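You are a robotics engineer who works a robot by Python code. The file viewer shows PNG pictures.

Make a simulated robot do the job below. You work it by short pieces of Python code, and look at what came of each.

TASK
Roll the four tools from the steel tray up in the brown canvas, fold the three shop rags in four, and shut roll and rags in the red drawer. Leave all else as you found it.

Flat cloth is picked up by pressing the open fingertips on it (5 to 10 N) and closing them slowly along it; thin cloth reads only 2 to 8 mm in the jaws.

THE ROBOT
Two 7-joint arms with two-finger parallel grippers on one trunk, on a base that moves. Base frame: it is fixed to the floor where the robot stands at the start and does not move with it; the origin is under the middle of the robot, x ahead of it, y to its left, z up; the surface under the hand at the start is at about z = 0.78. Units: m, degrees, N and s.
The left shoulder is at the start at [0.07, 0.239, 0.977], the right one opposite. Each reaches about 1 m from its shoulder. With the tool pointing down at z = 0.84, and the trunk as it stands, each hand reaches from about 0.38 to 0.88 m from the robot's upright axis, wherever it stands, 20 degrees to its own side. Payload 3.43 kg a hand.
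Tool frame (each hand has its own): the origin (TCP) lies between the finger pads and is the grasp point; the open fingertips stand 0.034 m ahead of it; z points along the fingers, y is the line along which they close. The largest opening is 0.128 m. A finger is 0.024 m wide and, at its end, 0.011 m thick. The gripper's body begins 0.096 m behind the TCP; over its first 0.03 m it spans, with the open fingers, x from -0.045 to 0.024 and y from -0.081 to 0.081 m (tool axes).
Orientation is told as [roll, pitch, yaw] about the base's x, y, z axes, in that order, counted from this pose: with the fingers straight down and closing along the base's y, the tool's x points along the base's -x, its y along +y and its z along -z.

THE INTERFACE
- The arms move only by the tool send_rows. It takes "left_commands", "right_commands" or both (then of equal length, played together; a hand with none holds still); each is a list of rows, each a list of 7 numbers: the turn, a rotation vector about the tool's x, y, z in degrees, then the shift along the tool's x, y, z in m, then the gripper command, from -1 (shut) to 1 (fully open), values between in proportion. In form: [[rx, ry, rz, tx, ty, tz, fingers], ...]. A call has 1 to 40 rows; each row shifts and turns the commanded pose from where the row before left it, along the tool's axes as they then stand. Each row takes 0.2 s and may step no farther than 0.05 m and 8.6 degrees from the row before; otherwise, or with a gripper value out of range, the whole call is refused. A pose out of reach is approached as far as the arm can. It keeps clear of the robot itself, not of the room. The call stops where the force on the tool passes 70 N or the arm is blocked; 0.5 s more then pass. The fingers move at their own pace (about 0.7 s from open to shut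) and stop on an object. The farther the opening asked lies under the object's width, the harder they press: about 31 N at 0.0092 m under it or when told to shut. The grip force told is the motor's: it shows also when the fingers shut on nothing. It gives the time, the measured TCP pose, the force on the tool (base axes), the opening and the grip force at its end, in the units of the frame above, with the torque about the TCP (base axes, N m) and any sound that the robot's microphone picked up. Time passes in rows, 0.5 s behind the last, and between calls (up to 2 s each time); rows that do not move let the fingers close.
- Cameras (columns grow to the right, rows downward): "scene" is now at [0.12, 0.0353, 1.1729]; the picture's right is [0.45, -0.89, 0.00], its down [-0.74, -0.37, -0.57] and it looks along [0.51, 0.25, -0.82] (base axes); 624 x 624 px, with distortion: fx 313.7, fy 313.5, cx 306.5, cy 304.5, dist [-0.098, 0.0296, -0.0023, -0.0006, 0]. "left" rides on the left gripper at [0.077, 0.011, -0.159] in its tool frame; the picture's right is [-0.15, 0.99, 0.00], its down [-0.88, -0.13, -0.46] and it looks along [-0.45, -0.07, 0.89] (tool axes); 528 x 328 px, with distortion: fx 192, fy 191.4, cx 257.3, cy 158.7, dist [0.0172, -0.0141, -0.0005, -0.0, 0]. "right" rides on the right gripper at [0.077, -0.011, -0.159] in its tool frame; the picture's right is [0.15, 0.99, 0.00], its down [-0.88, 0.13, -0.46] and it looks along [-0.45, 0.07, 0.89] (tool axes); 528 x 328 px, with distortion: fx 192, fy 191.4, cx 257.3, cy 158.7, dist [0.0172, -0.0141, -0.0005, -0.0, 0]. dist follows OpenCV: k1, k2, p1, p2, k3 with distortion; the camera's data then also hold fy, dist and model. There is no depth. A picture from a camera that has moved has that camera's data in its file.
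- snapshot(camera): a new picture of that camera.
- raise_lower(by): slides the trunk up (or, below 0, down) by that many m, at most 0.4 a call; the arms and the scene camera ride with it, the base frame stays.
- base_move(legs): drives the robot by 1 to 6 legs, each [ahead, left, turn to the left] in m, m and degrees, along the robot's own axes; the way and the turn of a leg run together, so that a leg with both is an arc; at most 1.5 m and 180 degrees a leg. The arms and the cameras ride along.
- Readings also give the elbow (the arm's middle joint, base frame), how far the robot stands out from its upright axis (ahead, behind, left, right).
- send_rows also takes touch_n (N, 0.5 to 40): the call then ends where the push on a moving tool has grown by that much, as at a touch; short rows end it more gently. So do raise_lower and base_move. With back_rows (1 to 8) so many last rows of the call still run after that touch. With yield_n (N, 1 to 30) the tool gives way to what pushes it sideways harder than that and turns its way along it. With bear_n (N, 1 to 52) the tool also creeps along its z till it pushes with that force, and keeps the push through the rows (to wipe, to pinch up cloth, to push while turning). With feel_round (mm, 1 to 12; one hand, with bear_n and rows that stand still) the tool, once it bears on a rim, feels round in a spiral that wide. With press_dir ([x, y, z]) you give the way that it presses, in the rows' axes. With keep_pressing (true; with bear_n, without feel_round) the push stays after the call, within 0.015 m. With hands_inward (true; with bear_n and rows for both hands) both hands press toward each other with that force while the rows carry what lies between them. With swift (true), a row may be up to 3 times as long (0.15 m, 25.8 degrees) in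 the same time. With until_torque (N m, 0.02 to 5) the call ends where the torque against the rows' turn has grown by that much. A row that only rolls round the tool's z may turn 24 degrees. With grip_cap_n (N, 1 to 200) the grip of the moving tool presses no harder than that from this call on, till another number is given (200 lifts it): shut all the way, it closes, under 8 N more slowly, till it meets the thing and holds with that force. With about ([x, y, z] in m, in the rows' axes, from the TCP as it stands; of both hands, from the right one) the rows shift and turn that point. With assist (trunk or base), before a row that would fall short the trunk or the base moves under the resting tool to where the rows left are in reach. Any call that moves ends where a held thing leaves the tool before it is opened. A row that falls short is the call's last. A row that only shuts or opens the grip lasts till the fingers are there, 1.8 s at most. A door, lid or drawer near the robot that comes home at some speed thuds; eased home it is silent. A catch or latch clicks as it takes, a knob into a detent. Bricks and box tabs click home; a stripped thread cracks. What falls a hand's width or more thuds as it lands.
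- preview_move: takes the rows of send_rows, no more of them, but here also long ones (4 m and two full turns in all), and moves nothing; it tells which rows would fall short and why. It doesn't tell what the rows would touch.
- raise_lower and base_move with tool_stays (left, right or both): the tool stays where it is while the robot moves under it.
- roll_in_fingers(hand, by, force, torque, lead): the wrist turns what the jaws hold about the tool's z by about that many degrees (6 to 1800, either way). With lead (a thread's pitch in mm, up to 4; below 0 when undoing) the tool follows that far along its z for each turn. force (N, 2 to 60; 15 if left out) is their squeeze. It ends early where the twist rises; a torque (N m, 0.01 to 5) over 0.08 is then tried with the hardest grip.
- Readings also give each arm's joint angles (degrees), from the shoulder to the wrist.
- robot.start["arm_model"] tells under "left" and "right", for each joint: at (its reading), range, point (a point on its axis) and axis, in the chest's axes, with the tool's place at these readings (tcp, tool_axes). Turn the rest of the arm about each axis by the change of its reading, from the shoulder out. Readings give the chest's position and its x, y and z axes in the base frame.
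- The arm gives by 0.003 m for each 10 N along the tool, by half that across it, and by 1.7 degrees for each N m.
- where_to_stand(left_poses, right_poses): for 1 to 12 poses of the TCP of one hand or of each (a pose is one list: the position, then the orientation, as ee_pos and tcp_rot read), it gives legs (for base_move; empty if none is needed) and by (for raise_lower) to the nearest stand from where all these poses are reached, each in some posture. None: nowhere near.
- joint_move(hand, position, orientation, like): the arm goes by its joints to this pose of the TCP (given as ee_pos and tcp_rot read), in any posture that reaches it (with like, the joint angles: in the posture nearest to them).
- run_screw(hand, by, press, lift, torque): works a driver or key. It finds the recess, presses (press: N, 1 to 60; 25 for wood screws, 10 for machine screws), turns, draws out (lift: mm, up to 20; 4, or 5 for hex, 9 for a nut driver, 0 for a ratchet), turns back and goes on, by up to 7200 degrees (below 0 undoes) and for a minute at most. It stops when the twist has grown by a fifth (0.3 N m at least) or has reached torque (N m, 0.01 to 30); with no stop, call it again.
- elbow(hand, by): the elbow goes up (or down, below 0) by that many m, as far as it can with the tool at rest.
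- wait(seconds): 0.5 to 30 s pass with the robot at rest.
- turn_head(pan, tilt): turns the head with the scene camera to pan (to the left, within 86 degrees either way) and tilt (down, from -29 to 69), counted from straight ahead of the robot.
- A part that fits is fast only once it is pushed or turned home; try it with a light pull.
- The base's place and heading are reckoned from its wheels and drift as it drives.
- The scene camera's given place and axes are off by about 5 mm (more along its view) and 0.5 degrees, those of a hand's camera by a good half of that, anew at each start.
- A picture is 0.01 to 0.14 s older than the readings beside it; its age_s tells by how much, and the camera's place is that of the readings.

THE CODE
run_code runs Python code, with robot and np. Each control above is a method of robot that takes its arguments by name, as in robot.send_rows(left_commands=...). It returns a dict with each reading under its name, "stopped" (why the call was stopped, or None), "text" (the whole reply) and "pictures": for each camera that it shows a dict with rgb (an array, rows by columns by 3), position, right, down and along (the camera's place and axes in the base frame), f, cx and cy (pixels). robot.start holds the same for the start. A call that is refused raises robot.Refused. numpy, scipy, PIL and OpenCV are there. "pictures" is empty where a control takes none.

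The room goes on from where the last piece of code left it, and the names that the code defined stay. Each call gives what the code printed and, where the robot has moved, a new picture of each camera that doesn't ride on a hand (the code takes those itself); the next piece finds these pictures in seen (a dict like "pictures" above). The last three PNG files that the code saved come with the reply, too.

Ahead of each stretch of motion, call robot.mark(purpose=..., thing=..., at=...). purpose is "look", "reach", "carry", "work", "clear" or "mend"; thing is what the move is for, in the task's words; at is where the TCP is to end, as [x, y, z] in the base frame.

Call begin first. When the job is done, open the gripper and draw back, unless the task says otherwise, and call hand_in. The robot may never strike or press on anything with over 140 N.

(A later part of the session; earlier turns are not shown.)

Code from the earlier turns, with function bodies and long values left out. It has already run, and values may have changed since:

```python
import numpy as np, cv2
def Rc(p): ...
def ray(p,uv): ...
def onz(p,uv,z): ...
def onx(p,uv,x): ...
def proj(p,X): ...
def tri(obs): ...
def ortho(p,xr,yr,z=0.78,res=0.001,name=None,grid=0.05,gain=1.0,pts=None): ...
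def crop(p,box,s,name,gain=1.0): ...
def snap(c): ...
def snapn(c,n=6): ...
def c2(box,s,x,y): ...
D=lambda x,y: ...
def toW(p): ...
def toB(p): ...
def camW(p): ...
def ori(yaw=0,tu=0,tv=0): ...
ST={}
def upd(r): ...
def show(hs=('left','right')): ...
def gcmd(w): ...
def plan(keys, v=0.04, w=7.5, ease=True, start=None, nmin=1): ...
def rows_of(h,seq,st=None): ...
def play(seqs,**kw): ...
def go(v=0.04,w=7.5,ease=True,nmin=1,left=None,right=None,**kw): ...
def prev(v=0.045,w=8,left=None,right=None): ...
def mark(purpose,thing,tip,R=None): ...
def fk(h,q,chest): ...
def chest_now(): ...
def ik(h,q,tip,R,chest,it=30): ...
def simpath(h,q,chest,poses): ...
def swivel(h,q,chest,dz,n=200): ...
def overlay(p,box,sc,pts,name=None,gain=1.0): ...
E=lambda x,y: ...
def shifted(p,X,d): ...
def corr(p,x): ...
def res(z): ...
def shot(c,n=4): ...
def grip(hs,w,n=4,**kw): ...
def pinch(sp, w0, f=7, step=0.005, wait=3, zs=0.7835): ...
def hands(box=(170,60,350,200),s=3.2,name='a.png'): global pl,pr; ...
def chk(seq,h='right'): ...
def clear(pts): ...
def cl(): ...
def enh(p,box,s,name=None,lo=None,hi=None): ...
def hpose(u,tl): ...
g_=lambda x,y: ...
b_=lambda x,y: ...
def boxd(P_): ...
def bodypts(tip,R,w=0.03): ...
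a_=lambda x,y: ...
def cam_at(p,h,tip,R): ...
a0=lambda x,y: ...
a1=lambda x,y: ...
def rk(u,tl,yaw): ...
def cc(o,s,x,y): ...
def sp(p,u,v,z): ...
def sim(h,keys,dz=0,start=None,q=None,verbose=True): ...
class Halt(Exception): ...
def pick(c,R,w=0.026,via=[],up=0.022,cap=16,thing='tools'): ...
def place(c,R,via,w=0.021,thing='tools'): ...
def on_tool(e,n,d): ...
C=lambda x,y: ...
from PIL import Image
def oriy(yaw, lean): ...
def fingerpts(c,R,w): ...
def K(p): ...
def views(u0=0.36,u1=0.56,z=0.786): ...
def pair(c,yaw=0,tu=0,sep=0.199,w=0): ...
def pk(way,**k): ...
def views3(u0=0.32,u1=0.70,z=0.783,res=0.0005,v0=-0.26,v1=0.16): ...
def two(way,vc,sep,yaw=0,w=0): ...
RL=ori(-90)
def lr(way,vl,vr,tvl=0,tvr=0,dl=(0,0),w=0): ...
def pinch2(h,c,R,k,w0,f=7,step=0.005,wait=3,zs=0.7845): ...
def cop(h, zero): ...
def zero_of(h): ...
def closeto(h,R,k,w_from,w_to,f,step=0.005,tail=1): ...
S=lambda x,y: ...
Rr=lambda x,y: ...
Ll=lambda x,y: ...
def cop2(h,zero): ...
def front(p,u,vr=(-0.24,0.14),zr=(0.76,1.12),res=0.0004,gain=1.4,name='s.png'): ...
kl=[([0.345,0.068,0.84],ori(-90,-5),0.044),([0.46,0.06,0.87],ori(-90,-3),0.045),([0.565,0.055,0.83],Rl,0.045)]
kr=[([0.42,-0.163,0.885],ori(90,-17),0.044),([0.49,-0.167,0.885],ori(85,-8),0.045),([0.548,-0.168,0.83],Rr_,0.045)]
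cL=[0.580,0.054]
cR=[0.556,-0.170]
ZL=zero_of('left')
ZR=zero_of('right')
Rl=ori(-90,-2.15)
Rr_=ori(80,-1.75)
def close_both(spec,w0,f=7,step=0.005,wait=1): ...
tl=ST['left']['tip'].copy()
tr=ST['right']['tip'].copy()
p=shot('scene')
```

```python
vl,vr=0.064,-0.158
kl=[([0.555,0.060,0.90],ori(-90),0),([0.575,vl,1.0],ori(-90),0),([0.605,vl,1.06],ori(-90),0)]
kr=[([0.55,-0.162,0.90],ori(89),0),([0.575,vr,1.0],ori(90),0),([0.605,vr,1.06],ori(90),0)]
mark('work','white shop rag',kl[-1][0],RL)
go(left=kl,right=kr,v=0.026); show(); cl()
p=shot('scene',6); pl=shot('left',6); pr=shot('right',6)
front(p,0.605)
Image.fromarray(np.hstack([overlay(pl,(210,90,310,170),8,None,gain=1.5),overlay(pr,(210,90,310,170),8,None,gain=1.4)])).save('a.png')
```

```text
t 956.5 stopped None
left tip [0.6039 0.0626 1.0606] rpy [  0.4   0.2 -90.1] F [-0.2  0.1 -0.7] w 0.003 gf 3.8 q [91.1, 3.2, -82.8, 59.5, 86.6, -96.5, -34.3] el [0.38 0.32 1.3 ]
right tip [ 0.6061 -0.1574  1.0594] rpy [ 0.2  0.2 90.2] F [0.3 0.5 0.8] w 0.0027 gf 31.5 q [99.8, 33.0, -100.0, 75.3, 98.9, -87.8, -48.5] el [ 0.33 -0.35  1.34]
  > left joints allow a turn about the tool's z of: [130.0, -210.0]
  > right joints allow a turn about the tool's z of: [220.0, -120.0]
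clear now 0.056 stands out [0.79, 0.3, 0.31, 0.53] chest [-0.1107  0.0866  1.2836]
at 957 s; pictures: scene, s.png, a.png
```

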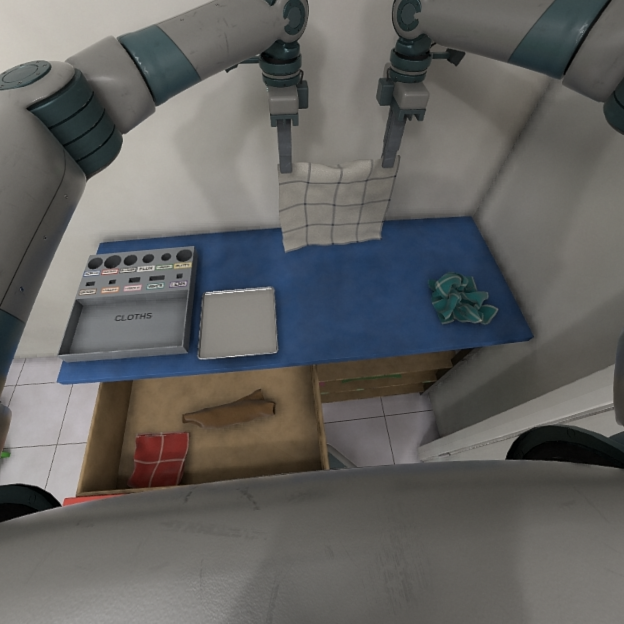

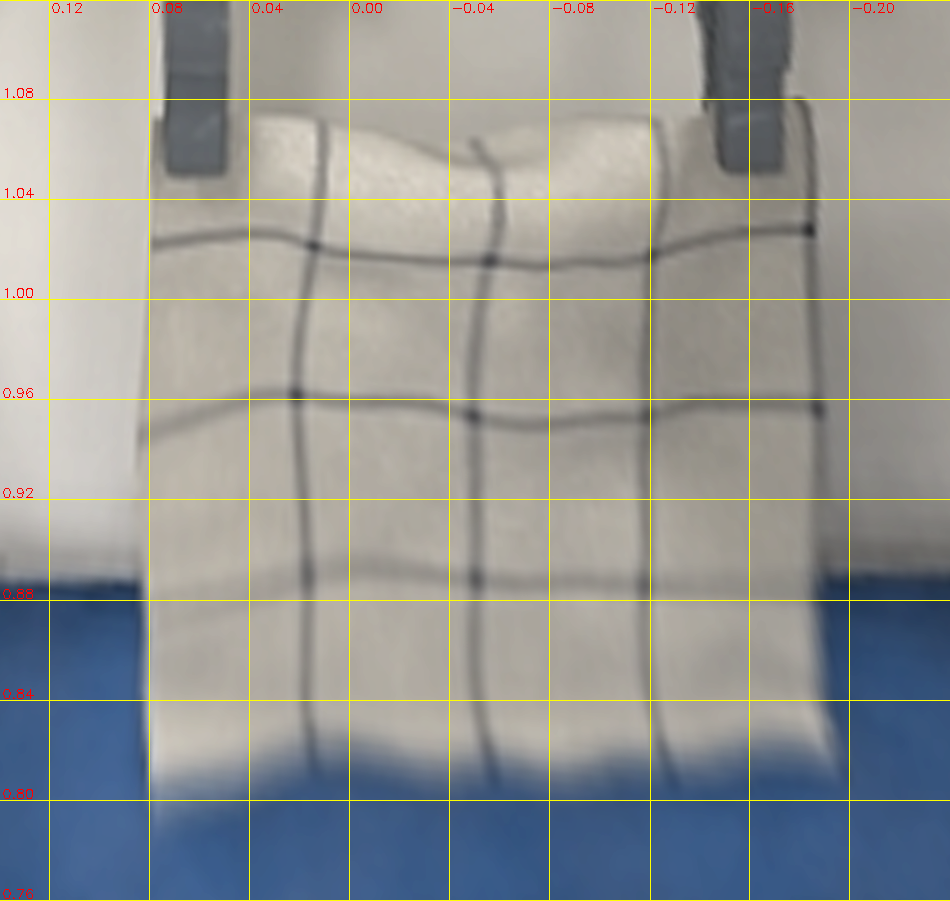

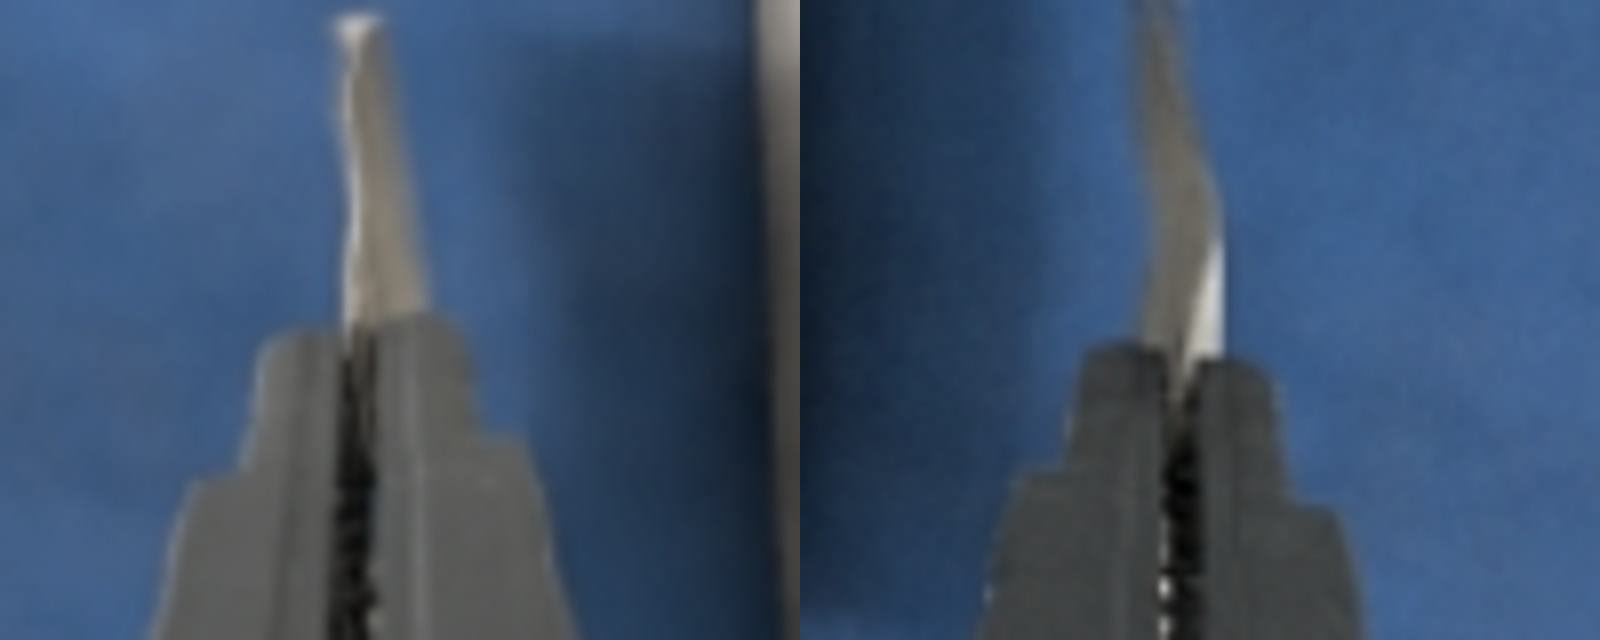

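```python
KK=lr([(0.612,1.04),(0.578,1.014),(0.502,0.951),(0.437,0.89,-4)],vl,vr)
q,o=sim('right',KK['right'])
mark('work','white shop rag',KK['left'][-1][0],RL)
go(v=0.018,**KK); show(); cl()
p=shot('scene'); hands((130,20,400,240),3.5)
views3(0.40,0.66,0.782,0.0004,-0.24,0.14)
```

```text
right [ 0.612 -0.158  1.04 ] clear 0.048 err 0.000 [  98.   32. -100.   73.   98.  -86.  -49.] [ 0.34 -0.35  1.33]
right [ 0.578 -0.158  1.014] clear 0.065 err 0.000 [  97.   36. -101.   83.   96.  -83.  -44.] [ 0.32 -0.38  1.32]
right [ 0.502 -0.158  0.951] clear 0.043 err 0.000 [  93.   42. -104.  100.   90.  -78.  -33.] [ 0.3  -0.42  1.29]
right [ 0.437 -0.158  0.89 ] clear 0.029 err 0.000 [  88.   45. -107.  107.   87.  -75.  -27.] [ 0.29 -0.43  1.26]
t 961.2 stopped None
left tip [0.4362 0.0647 0.8902] rpy [ -4.2   0.  -90. ] F [ 0.1  0.  -0.3] w 0.003 gf 3.7 q [76.2, 12.6, -90.2, 93.1, 80.2, -88.2, -9.7] el [0.36 0.39 1.18]
right tip [ 0.4368 -0.1575  0.8907] rpy [ 3.8 -0.3 89.8] F [0.5 0.6 1.1] w 0.0027 gf 30.8 q [87.8, 45.3, -106.5, 107.5, 86.2, -74.6, -27.0] el [ 0.28 -0.43  1.26]
  > left joints allow a turn about the tool's z of: [160.0, -190.0]
  > right joints allow a turn about the tool's z of: [200.0, -140.0]
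clear now 0.025 stands out [0.63, 0.3, 0.36, 0.6] chest [-0.1117  0.0866  1.2857]
at 961 s; pictures: scene, s.png, a.png
```

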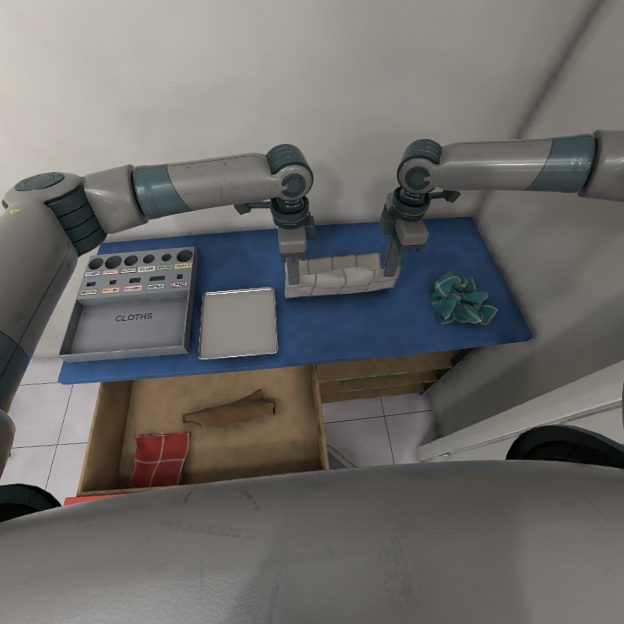

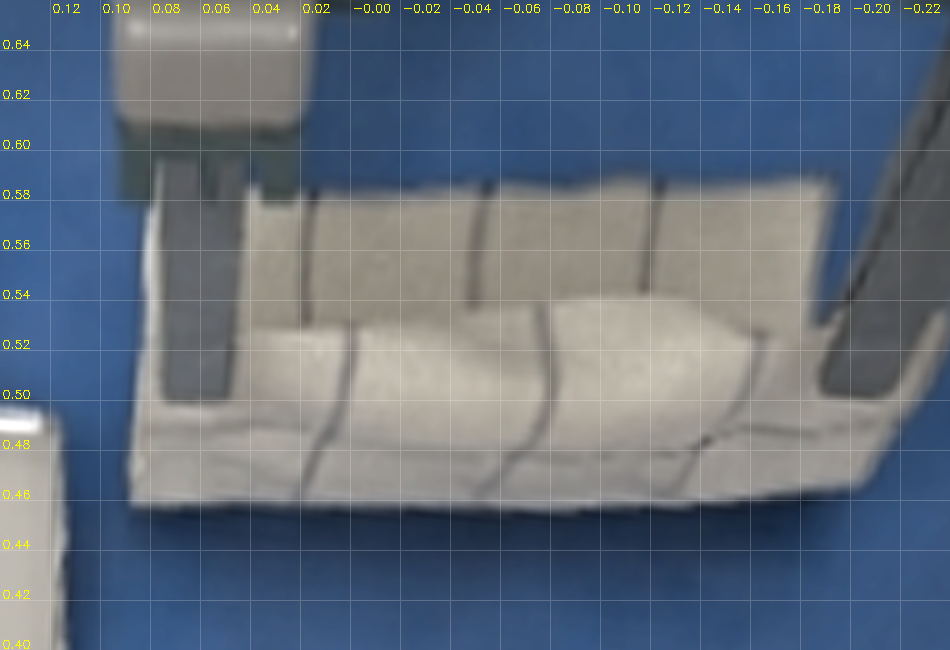

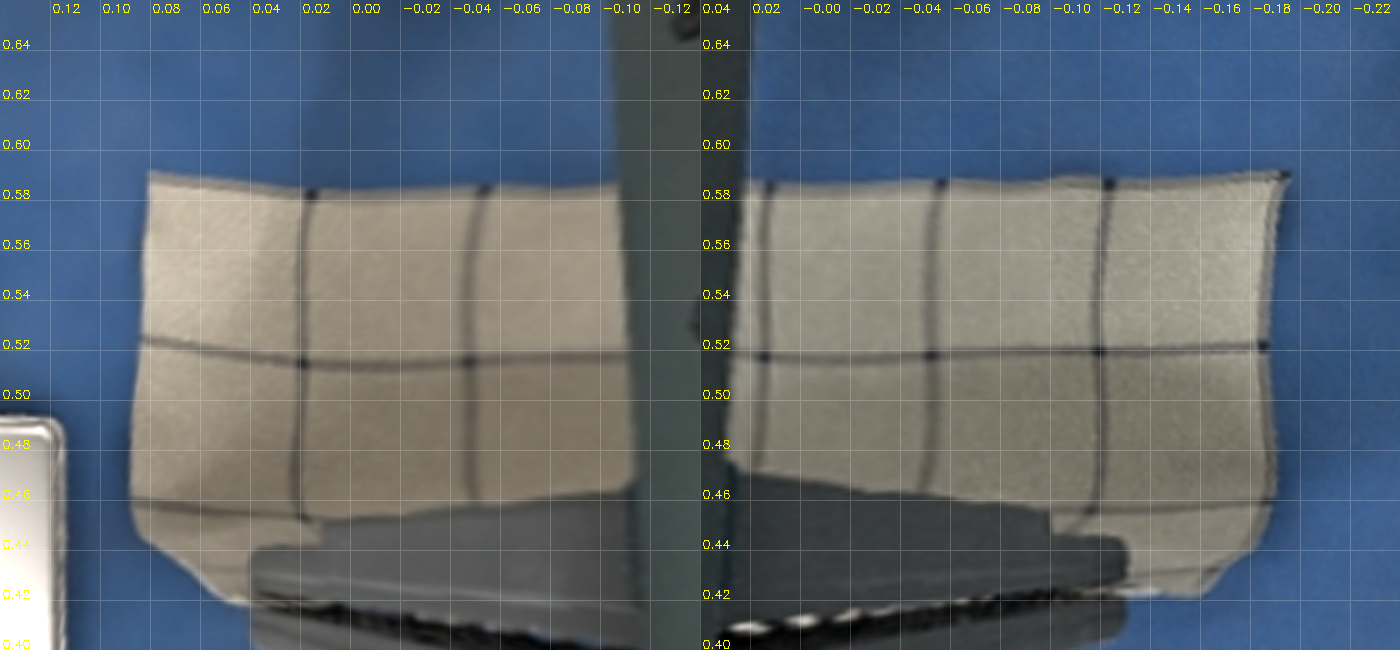

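```python
KK=lr([(0.452,0.889,-3),(0.492,0.863,-2),(0.525,0.829,0),(0.543,0.803,0),(0.551,0.793,0)],vl,vr)
mark('work','white shop rag',KK['left'][-1][0],RL)
go(v=0.014,**KK); show(); cl()
p=shot('scene'); hands((130,20,400,240),3.5)
views3(0.40,0.66,0.784,0.0004,-0.24,0.14)
```

```text
t 964.4 stopped None
left tip [0.5516 0.0629 0.7936] rpy [  0.2  -0.1 -90.1] F [ 0.2 -0.6  0.2] w 0.003 gf 3.9 q [71.3, 4.9, -92.8, 63.9, 74.6, -77.7, -29.4] el [0.36 0.33 1.14]
right tip [ 0.5506 -0.1585  0.7924] rpy [ 0.2  0.3 90.1] F [-0.1 -0.   0.9] w 0.0027 gf 31.1 q [79.0, 34.2, -106.4, 79.9, 84.1, -66.5, -41.5] el [ 0.32 -0.36  1.2 ]
  > left joints allow a turn about the tool's z of: [140.0, -210.0]
  > right joints allow a turn about the tool's z of: [210.0, -130.0]
clear now 0.088 stands out [0.73, 0.3, 0.32, 0.54] chest [-0.1112  0.0865  1.284 ]
at 964 s; pictures: scene, s.png, a.png
```

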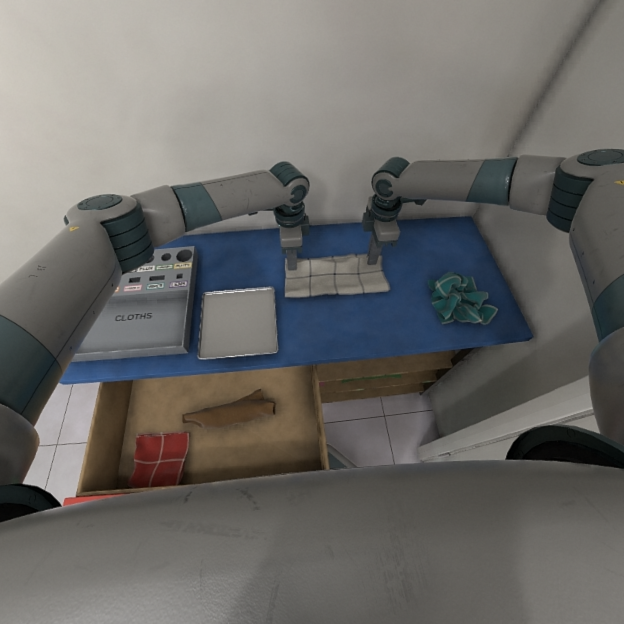

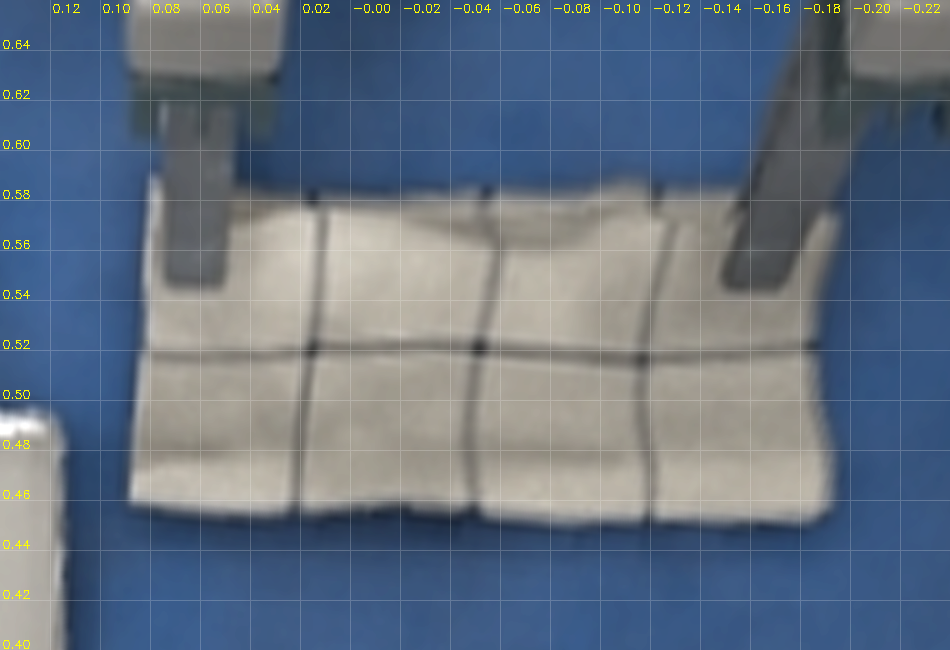

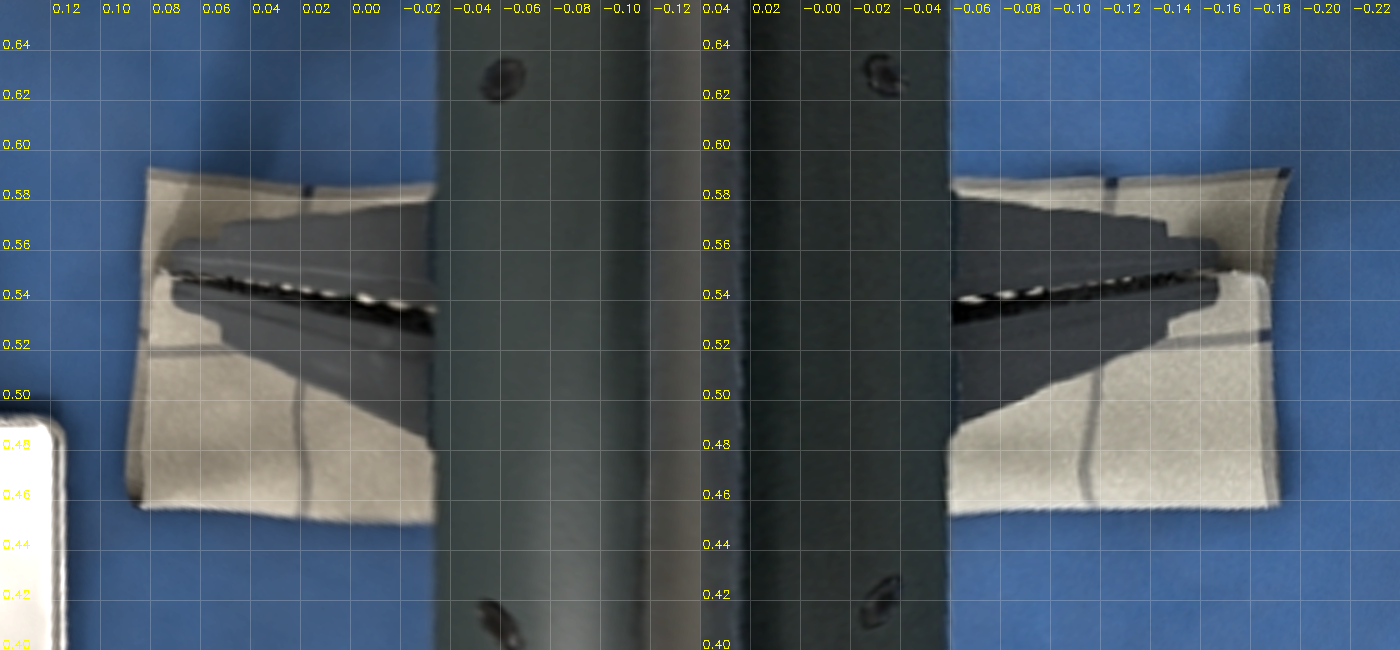

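```python
mark('clear','white shop rag',[0.59,vl,0.82],RL)
go(v=0.006,nmin=3,**lr([(0.560,0.792),(0.563,0.791)],vl,vr,w=0.022))
go(v=0.012,**lr([(0.590,0.791),(0.596,0.80),(0.595,0.825)],vl,vr,w=0.022))
Rr_=ori(180,0,2.2)
kl=[([0.55,0.12,0.87],RL,0.04),([0.47,0.22,0.90],RL,0.045)]
kr=[([0.56,-0.165,0.85],ori(130),0.04),([0.522,-0.168,0.835],Rr_,0.05)]
q,o=sim('right',kr)
mark('reach','white shop rag',kr[-1][0],Rr_)
go(left=kl,right=kr,v=0.035); show(); cl()
p=shot('scene'); pr=shot('right',6)
ortho(p,(0.40,0.66),(-0.24,0.14),z=0.784,res=0.0004,grid=0.02,gain=1.4,name='s.png')
ortho(pr,(0.42,0.62),(-0.24,0.10),z=0.783,res=0.0003,grid=0.02,gain=1.4,name='a.png')
```

```text
right [ 0.56  -0.165  0.85 ] clear 0.070 err 0.000 [  84.   36. -106.   82.   88.  -70.  -83.] [ 0.32 -0.38  1.23]
right [ 0.522 -0.168  0.835] clear 0.057 err 0.000 [  83.   40. -107.   89.   86.  -67. -129.] [ 0.3  -0.4   1.23]
t 971.0 stopped None
left tip [0.4694 0.2211 0.9006] rpy [ -0.1  -0.2 -90.1] F [ 0.6 -0.1 -0.3] w 0.0441 gf 0.1 q [77.9, 31.8, -90.0, 102.3, 78.4, -85.7, -19.5] el [0.32 0.53 1.2 ]
right tip [ 0.5224 -0.1681  0.835 ] rpy [  -2.2   -0.1 -179.8] F [0.5 0.5 1.1] w 0.0486 gf 0.1 q [83.1, 40.4, -106.8, 89.9, 85.7, -67.0, -129.0] el [ 0.3  -0.4   1.23]
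  > left joints allow a turn about the tool's z of: [150.0, -200.0]
  > right joints allow a turn about the tool's z of: [300.0, -40.0]
clear now 0.055 stands out [0.74, 0.3, 0.5, 0.58] chest [-0.1116  0.0874  1.2836]
at 971 s; pictures: scene, s.png, a.png
```

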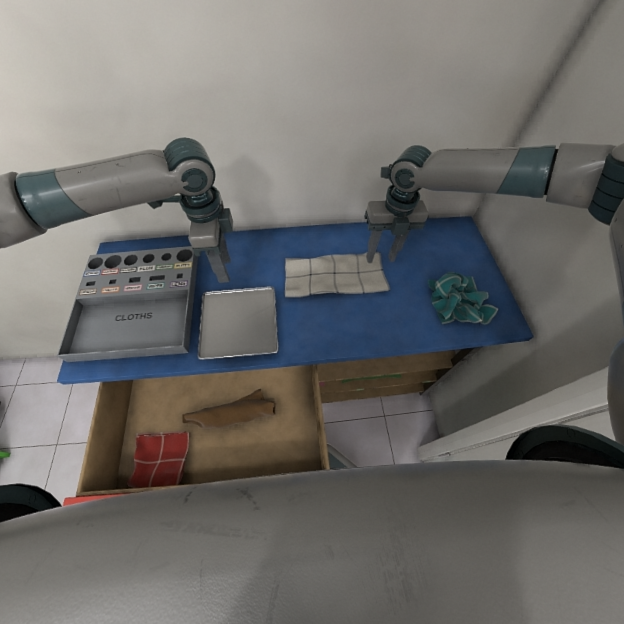

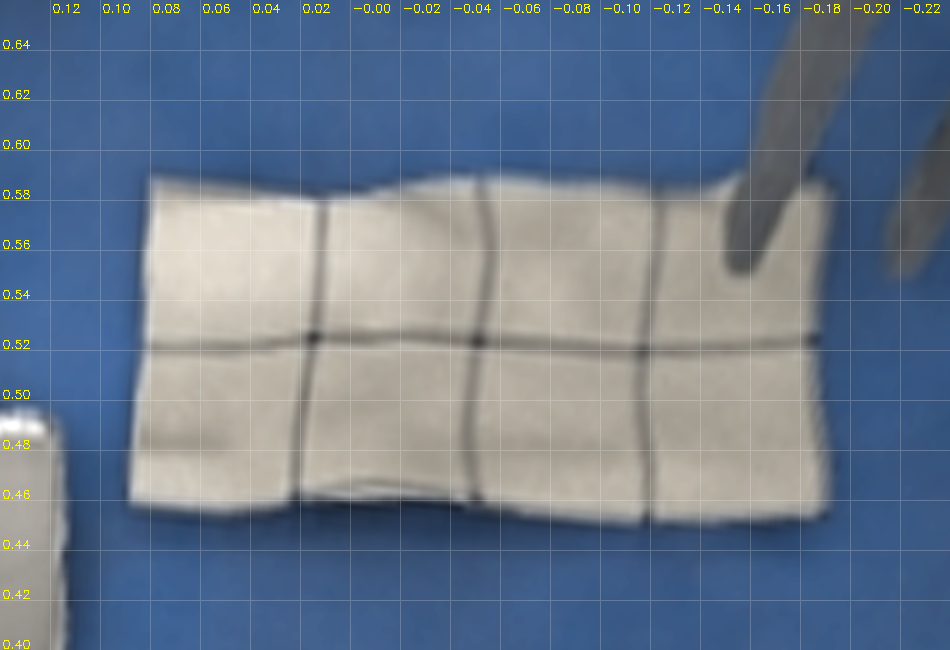

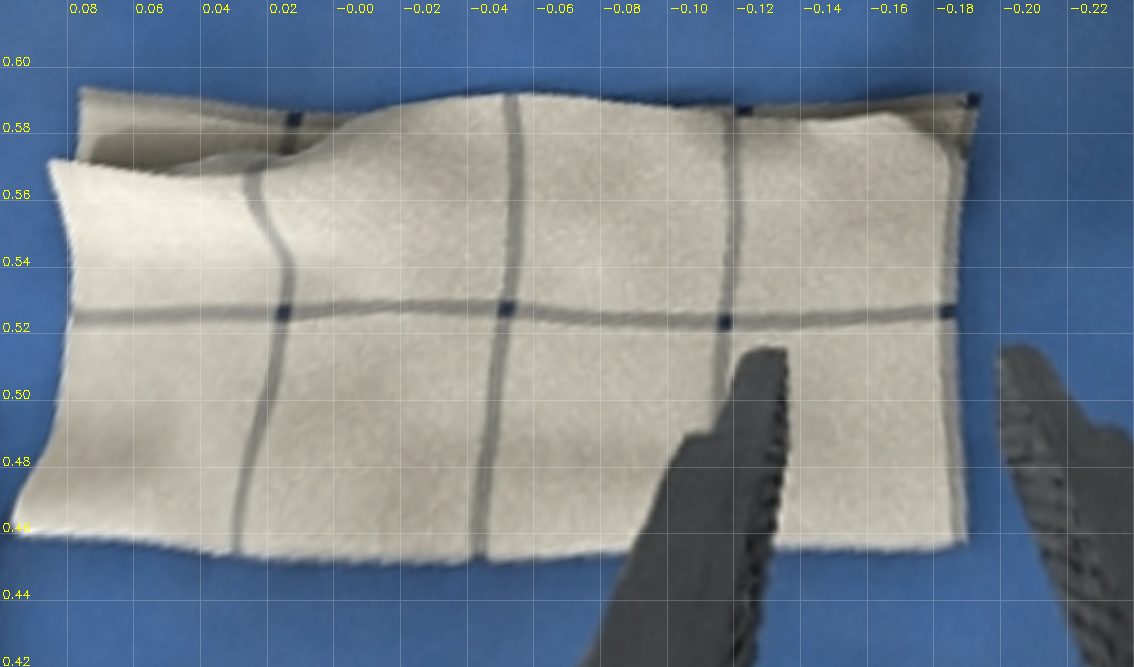

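```python
Rr_=ori(180,0,2.5); cR=[0.524,-0.1675]
mark('reach','white shop rag',cR+[0.782],Rr_)
go(right=[(cR+[0.797],Rr_,0.05),(cR+[0.786],Rr_,0.05)],v=0.016)
ZR=zero_of('right'); tr=ST['right']['tip'].copy()
mark('work','white shop rag',cR+[0.782],Rr_)
play({'right':[(tr,Rr_,0.05)]*5},bear_n=8,keep_pressing=True); show(['right']); print(cop2('right',ZR))
pr=shot('right'); crop(pr,(170,60,350,200),6,'a.png',1.4)
```

```text
t 973.6 stopped None
right tip [ 0.5239 -0.1672  0.7813] rpy [  -2.2   -0.2 -179.9] F [-0.5  0.2  4.4] w 0.0486 gf 0.1 q [78.7, 38.0, -108.3, 84.8, 84.1, -62.5, -130.5] el [ 0.3  -0.39  1.2 ]
  > right joints allow a turn about the tool's z of: [300.0, -40.0]
(0.0135, array([-0.5,  0.1,  2.9]))
at 974 s; pictures: scene, a.png
```

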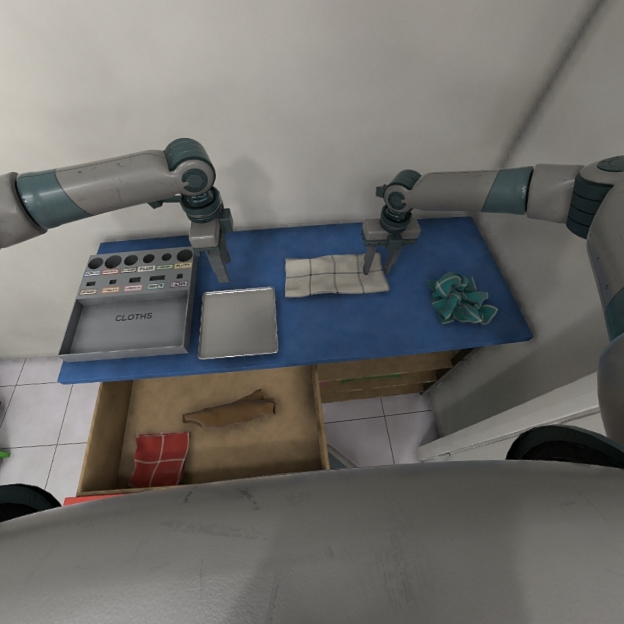

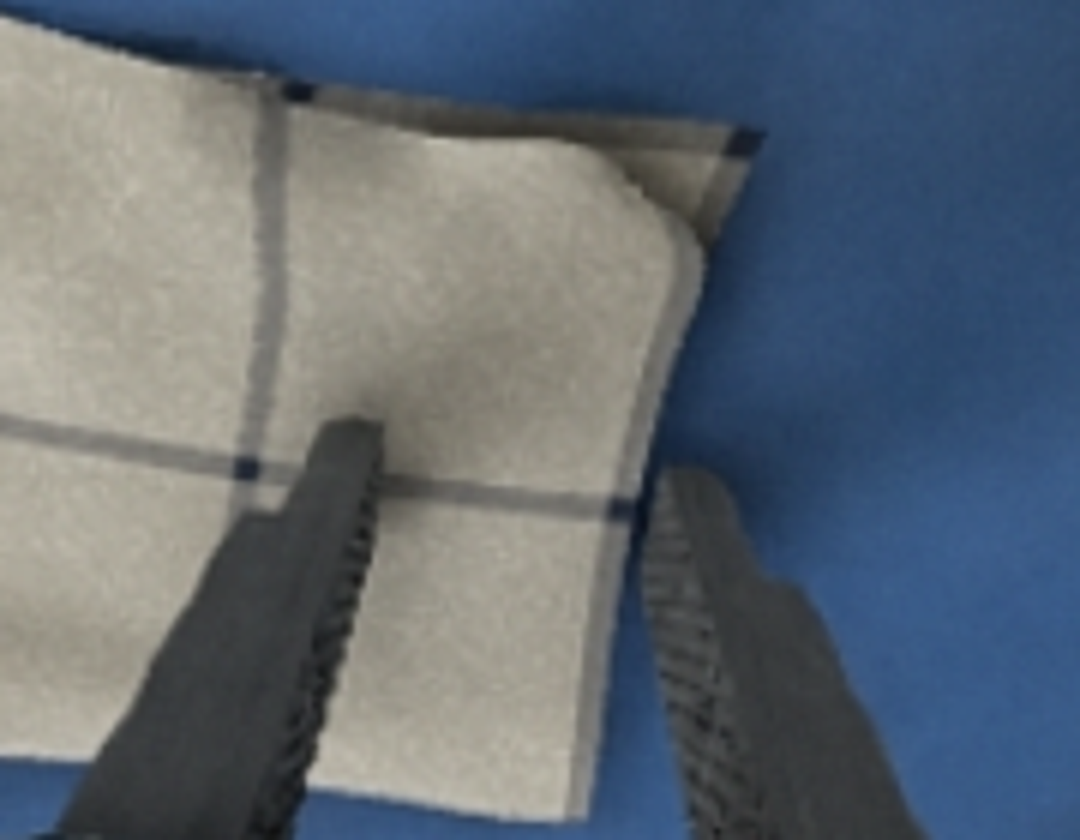

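```python
def scoop2(h,yaw,sg,k,w0,t0_,t1_,f=8,step=0.005,wait=2):
    n=int(np.ceil(w0/step)); ws=[w0]*wait+list(np.linspace(w0,0,n+1)[1:])+[0,0]
    tip0=ST[h]['tip'].copy(); y=ori(yaw)[:,1]; seq=[]
    for w_ in ws:
        a=min(1,(w0-w_)/(0.6*w0)); tl_=t0_+(t1_-t0_)*a
        seq.append((tip0+k*y*(w0-max(w_,0.006))/2,ori(yaw,0,sg*tl_),w_))
    play({h:seq},bear_n=f); show([h])
scoop2('right',180,1,-1,0.05,2.5,4.2)
tr=ST['right']['tip'].copy()
mark('carry','white shop rag',tr+[0,0.012,0.05],ori(180))
go(right=[(tr+[0,0.012,0.05],ori(180),0)],v=0.016); show(['right'])
p=shot('scene'); pr=shot('right'); crop(pr,(150,30,370,210),5,'a.png',1.4); crop(p,(275,215,415,315),9,'s.png',1.3)
```

```text
t 981.4 stopped None
right tip [ 0.5248 -0.1472  0.7818] rpy [ -4.    0.2 179.4] F [-0.1 -4.2  7.9] w 0.008 gf 6.9 q [77.9, 37.2, -107.0, 85.1, 84.0, -61.8, -128.9] el [ 0.3  -0.38  1.2 ]
  > right joints allow a turn about the tool's z of: [300.0, -40.0]
t 982.9 stopped None
right tip [ 0.5241 -0.1331  0.8292] rpy [  -0.2   -0.1 -179.4] F [0.6 0.2 0.4] w 0.003 gf 30.6 q [82.4, 35.8, -106.7, 89.1, 83.8, -68.7, -124.9] el [ 0.32 -0.37  1.23]
  > right joints allow a turn about the tool's z of: [300.0, -40.0]
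at 983 s; pictures: scene, a.png, s.png
```

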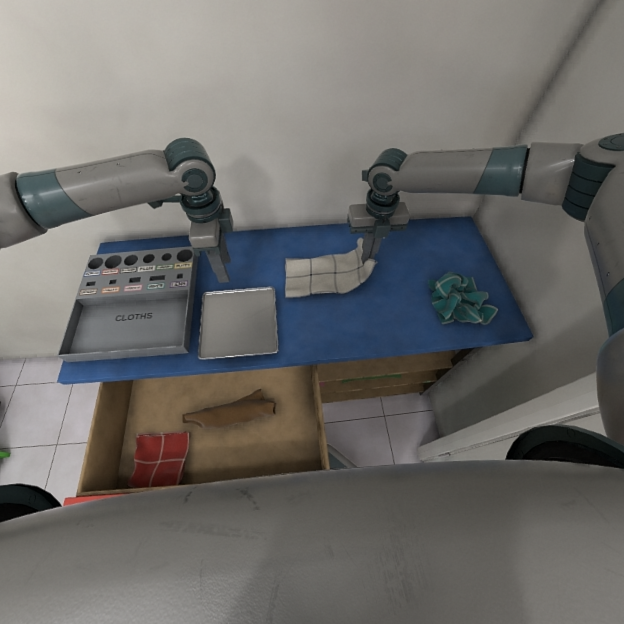

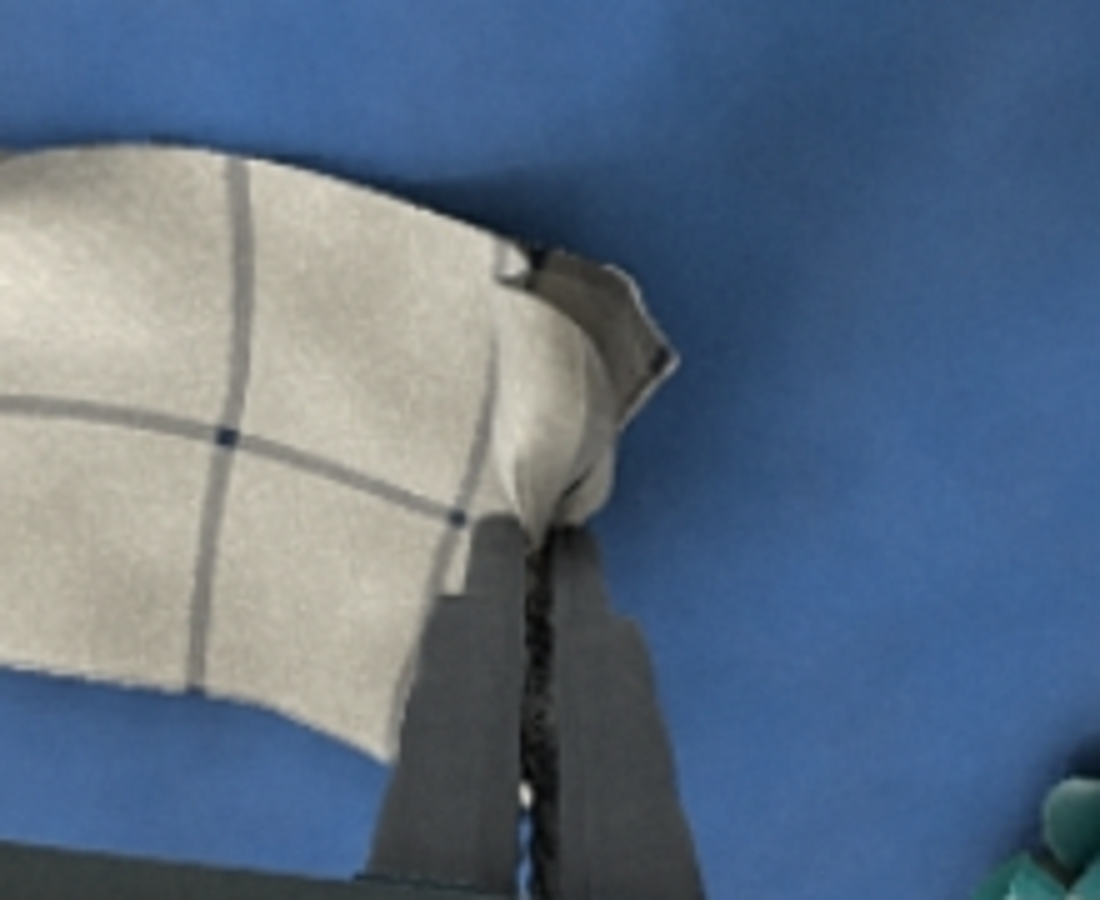

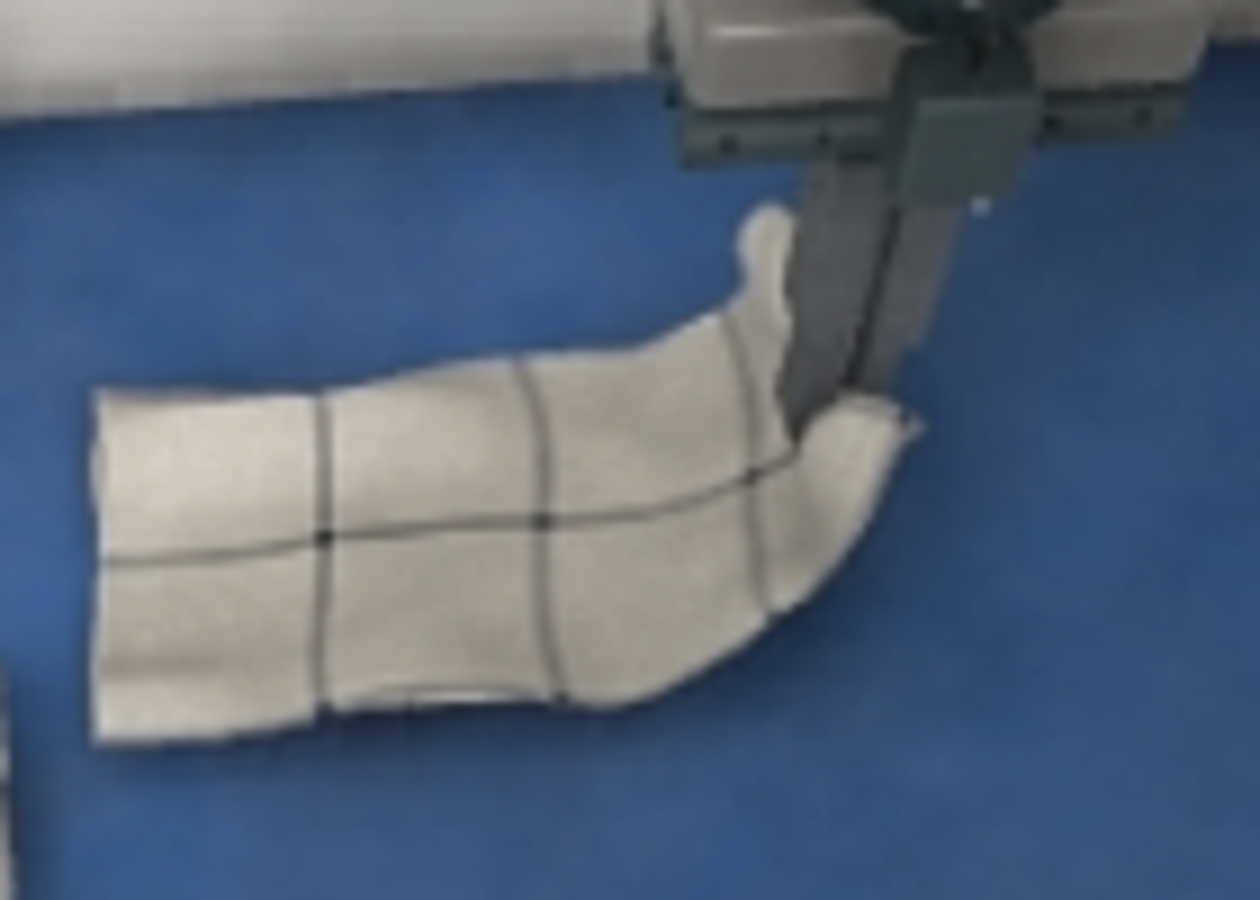

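```python
pr=shot('right',8); p=shot('scene',8); pl=shot('left',8)
for P_ in ([0.59,-0.193,0.781],[0.587,-0.123,0.781],[0.526,-0.187,0.781]):
    print(P_,(proj(pr,np.array([P_]))[0]-[220,60])*10,(proj(p,np.array([P_]))[0]-[335,225])*16)
crop(pr,(220,60,320,160),10,'a.png',1.6); crop(p,(335,225,400,305),14,'s.png',1.4)
crop(pl,(0,0,528,328),2.5,'b.png',1.4)
```

```text
[0.59, -0.193, 0.781] [962.2557 240.5738] [705.8238 429.1647]
[0.587, -0.123, 0.781] [366.8131 167.6171] [330.4911 466.861 ]
[0.526, -0.187, 0.781] [774.5956 744.7337] [752.3744 711.1024]
at 983 s; pictures: a.png, s.png, b.png
```

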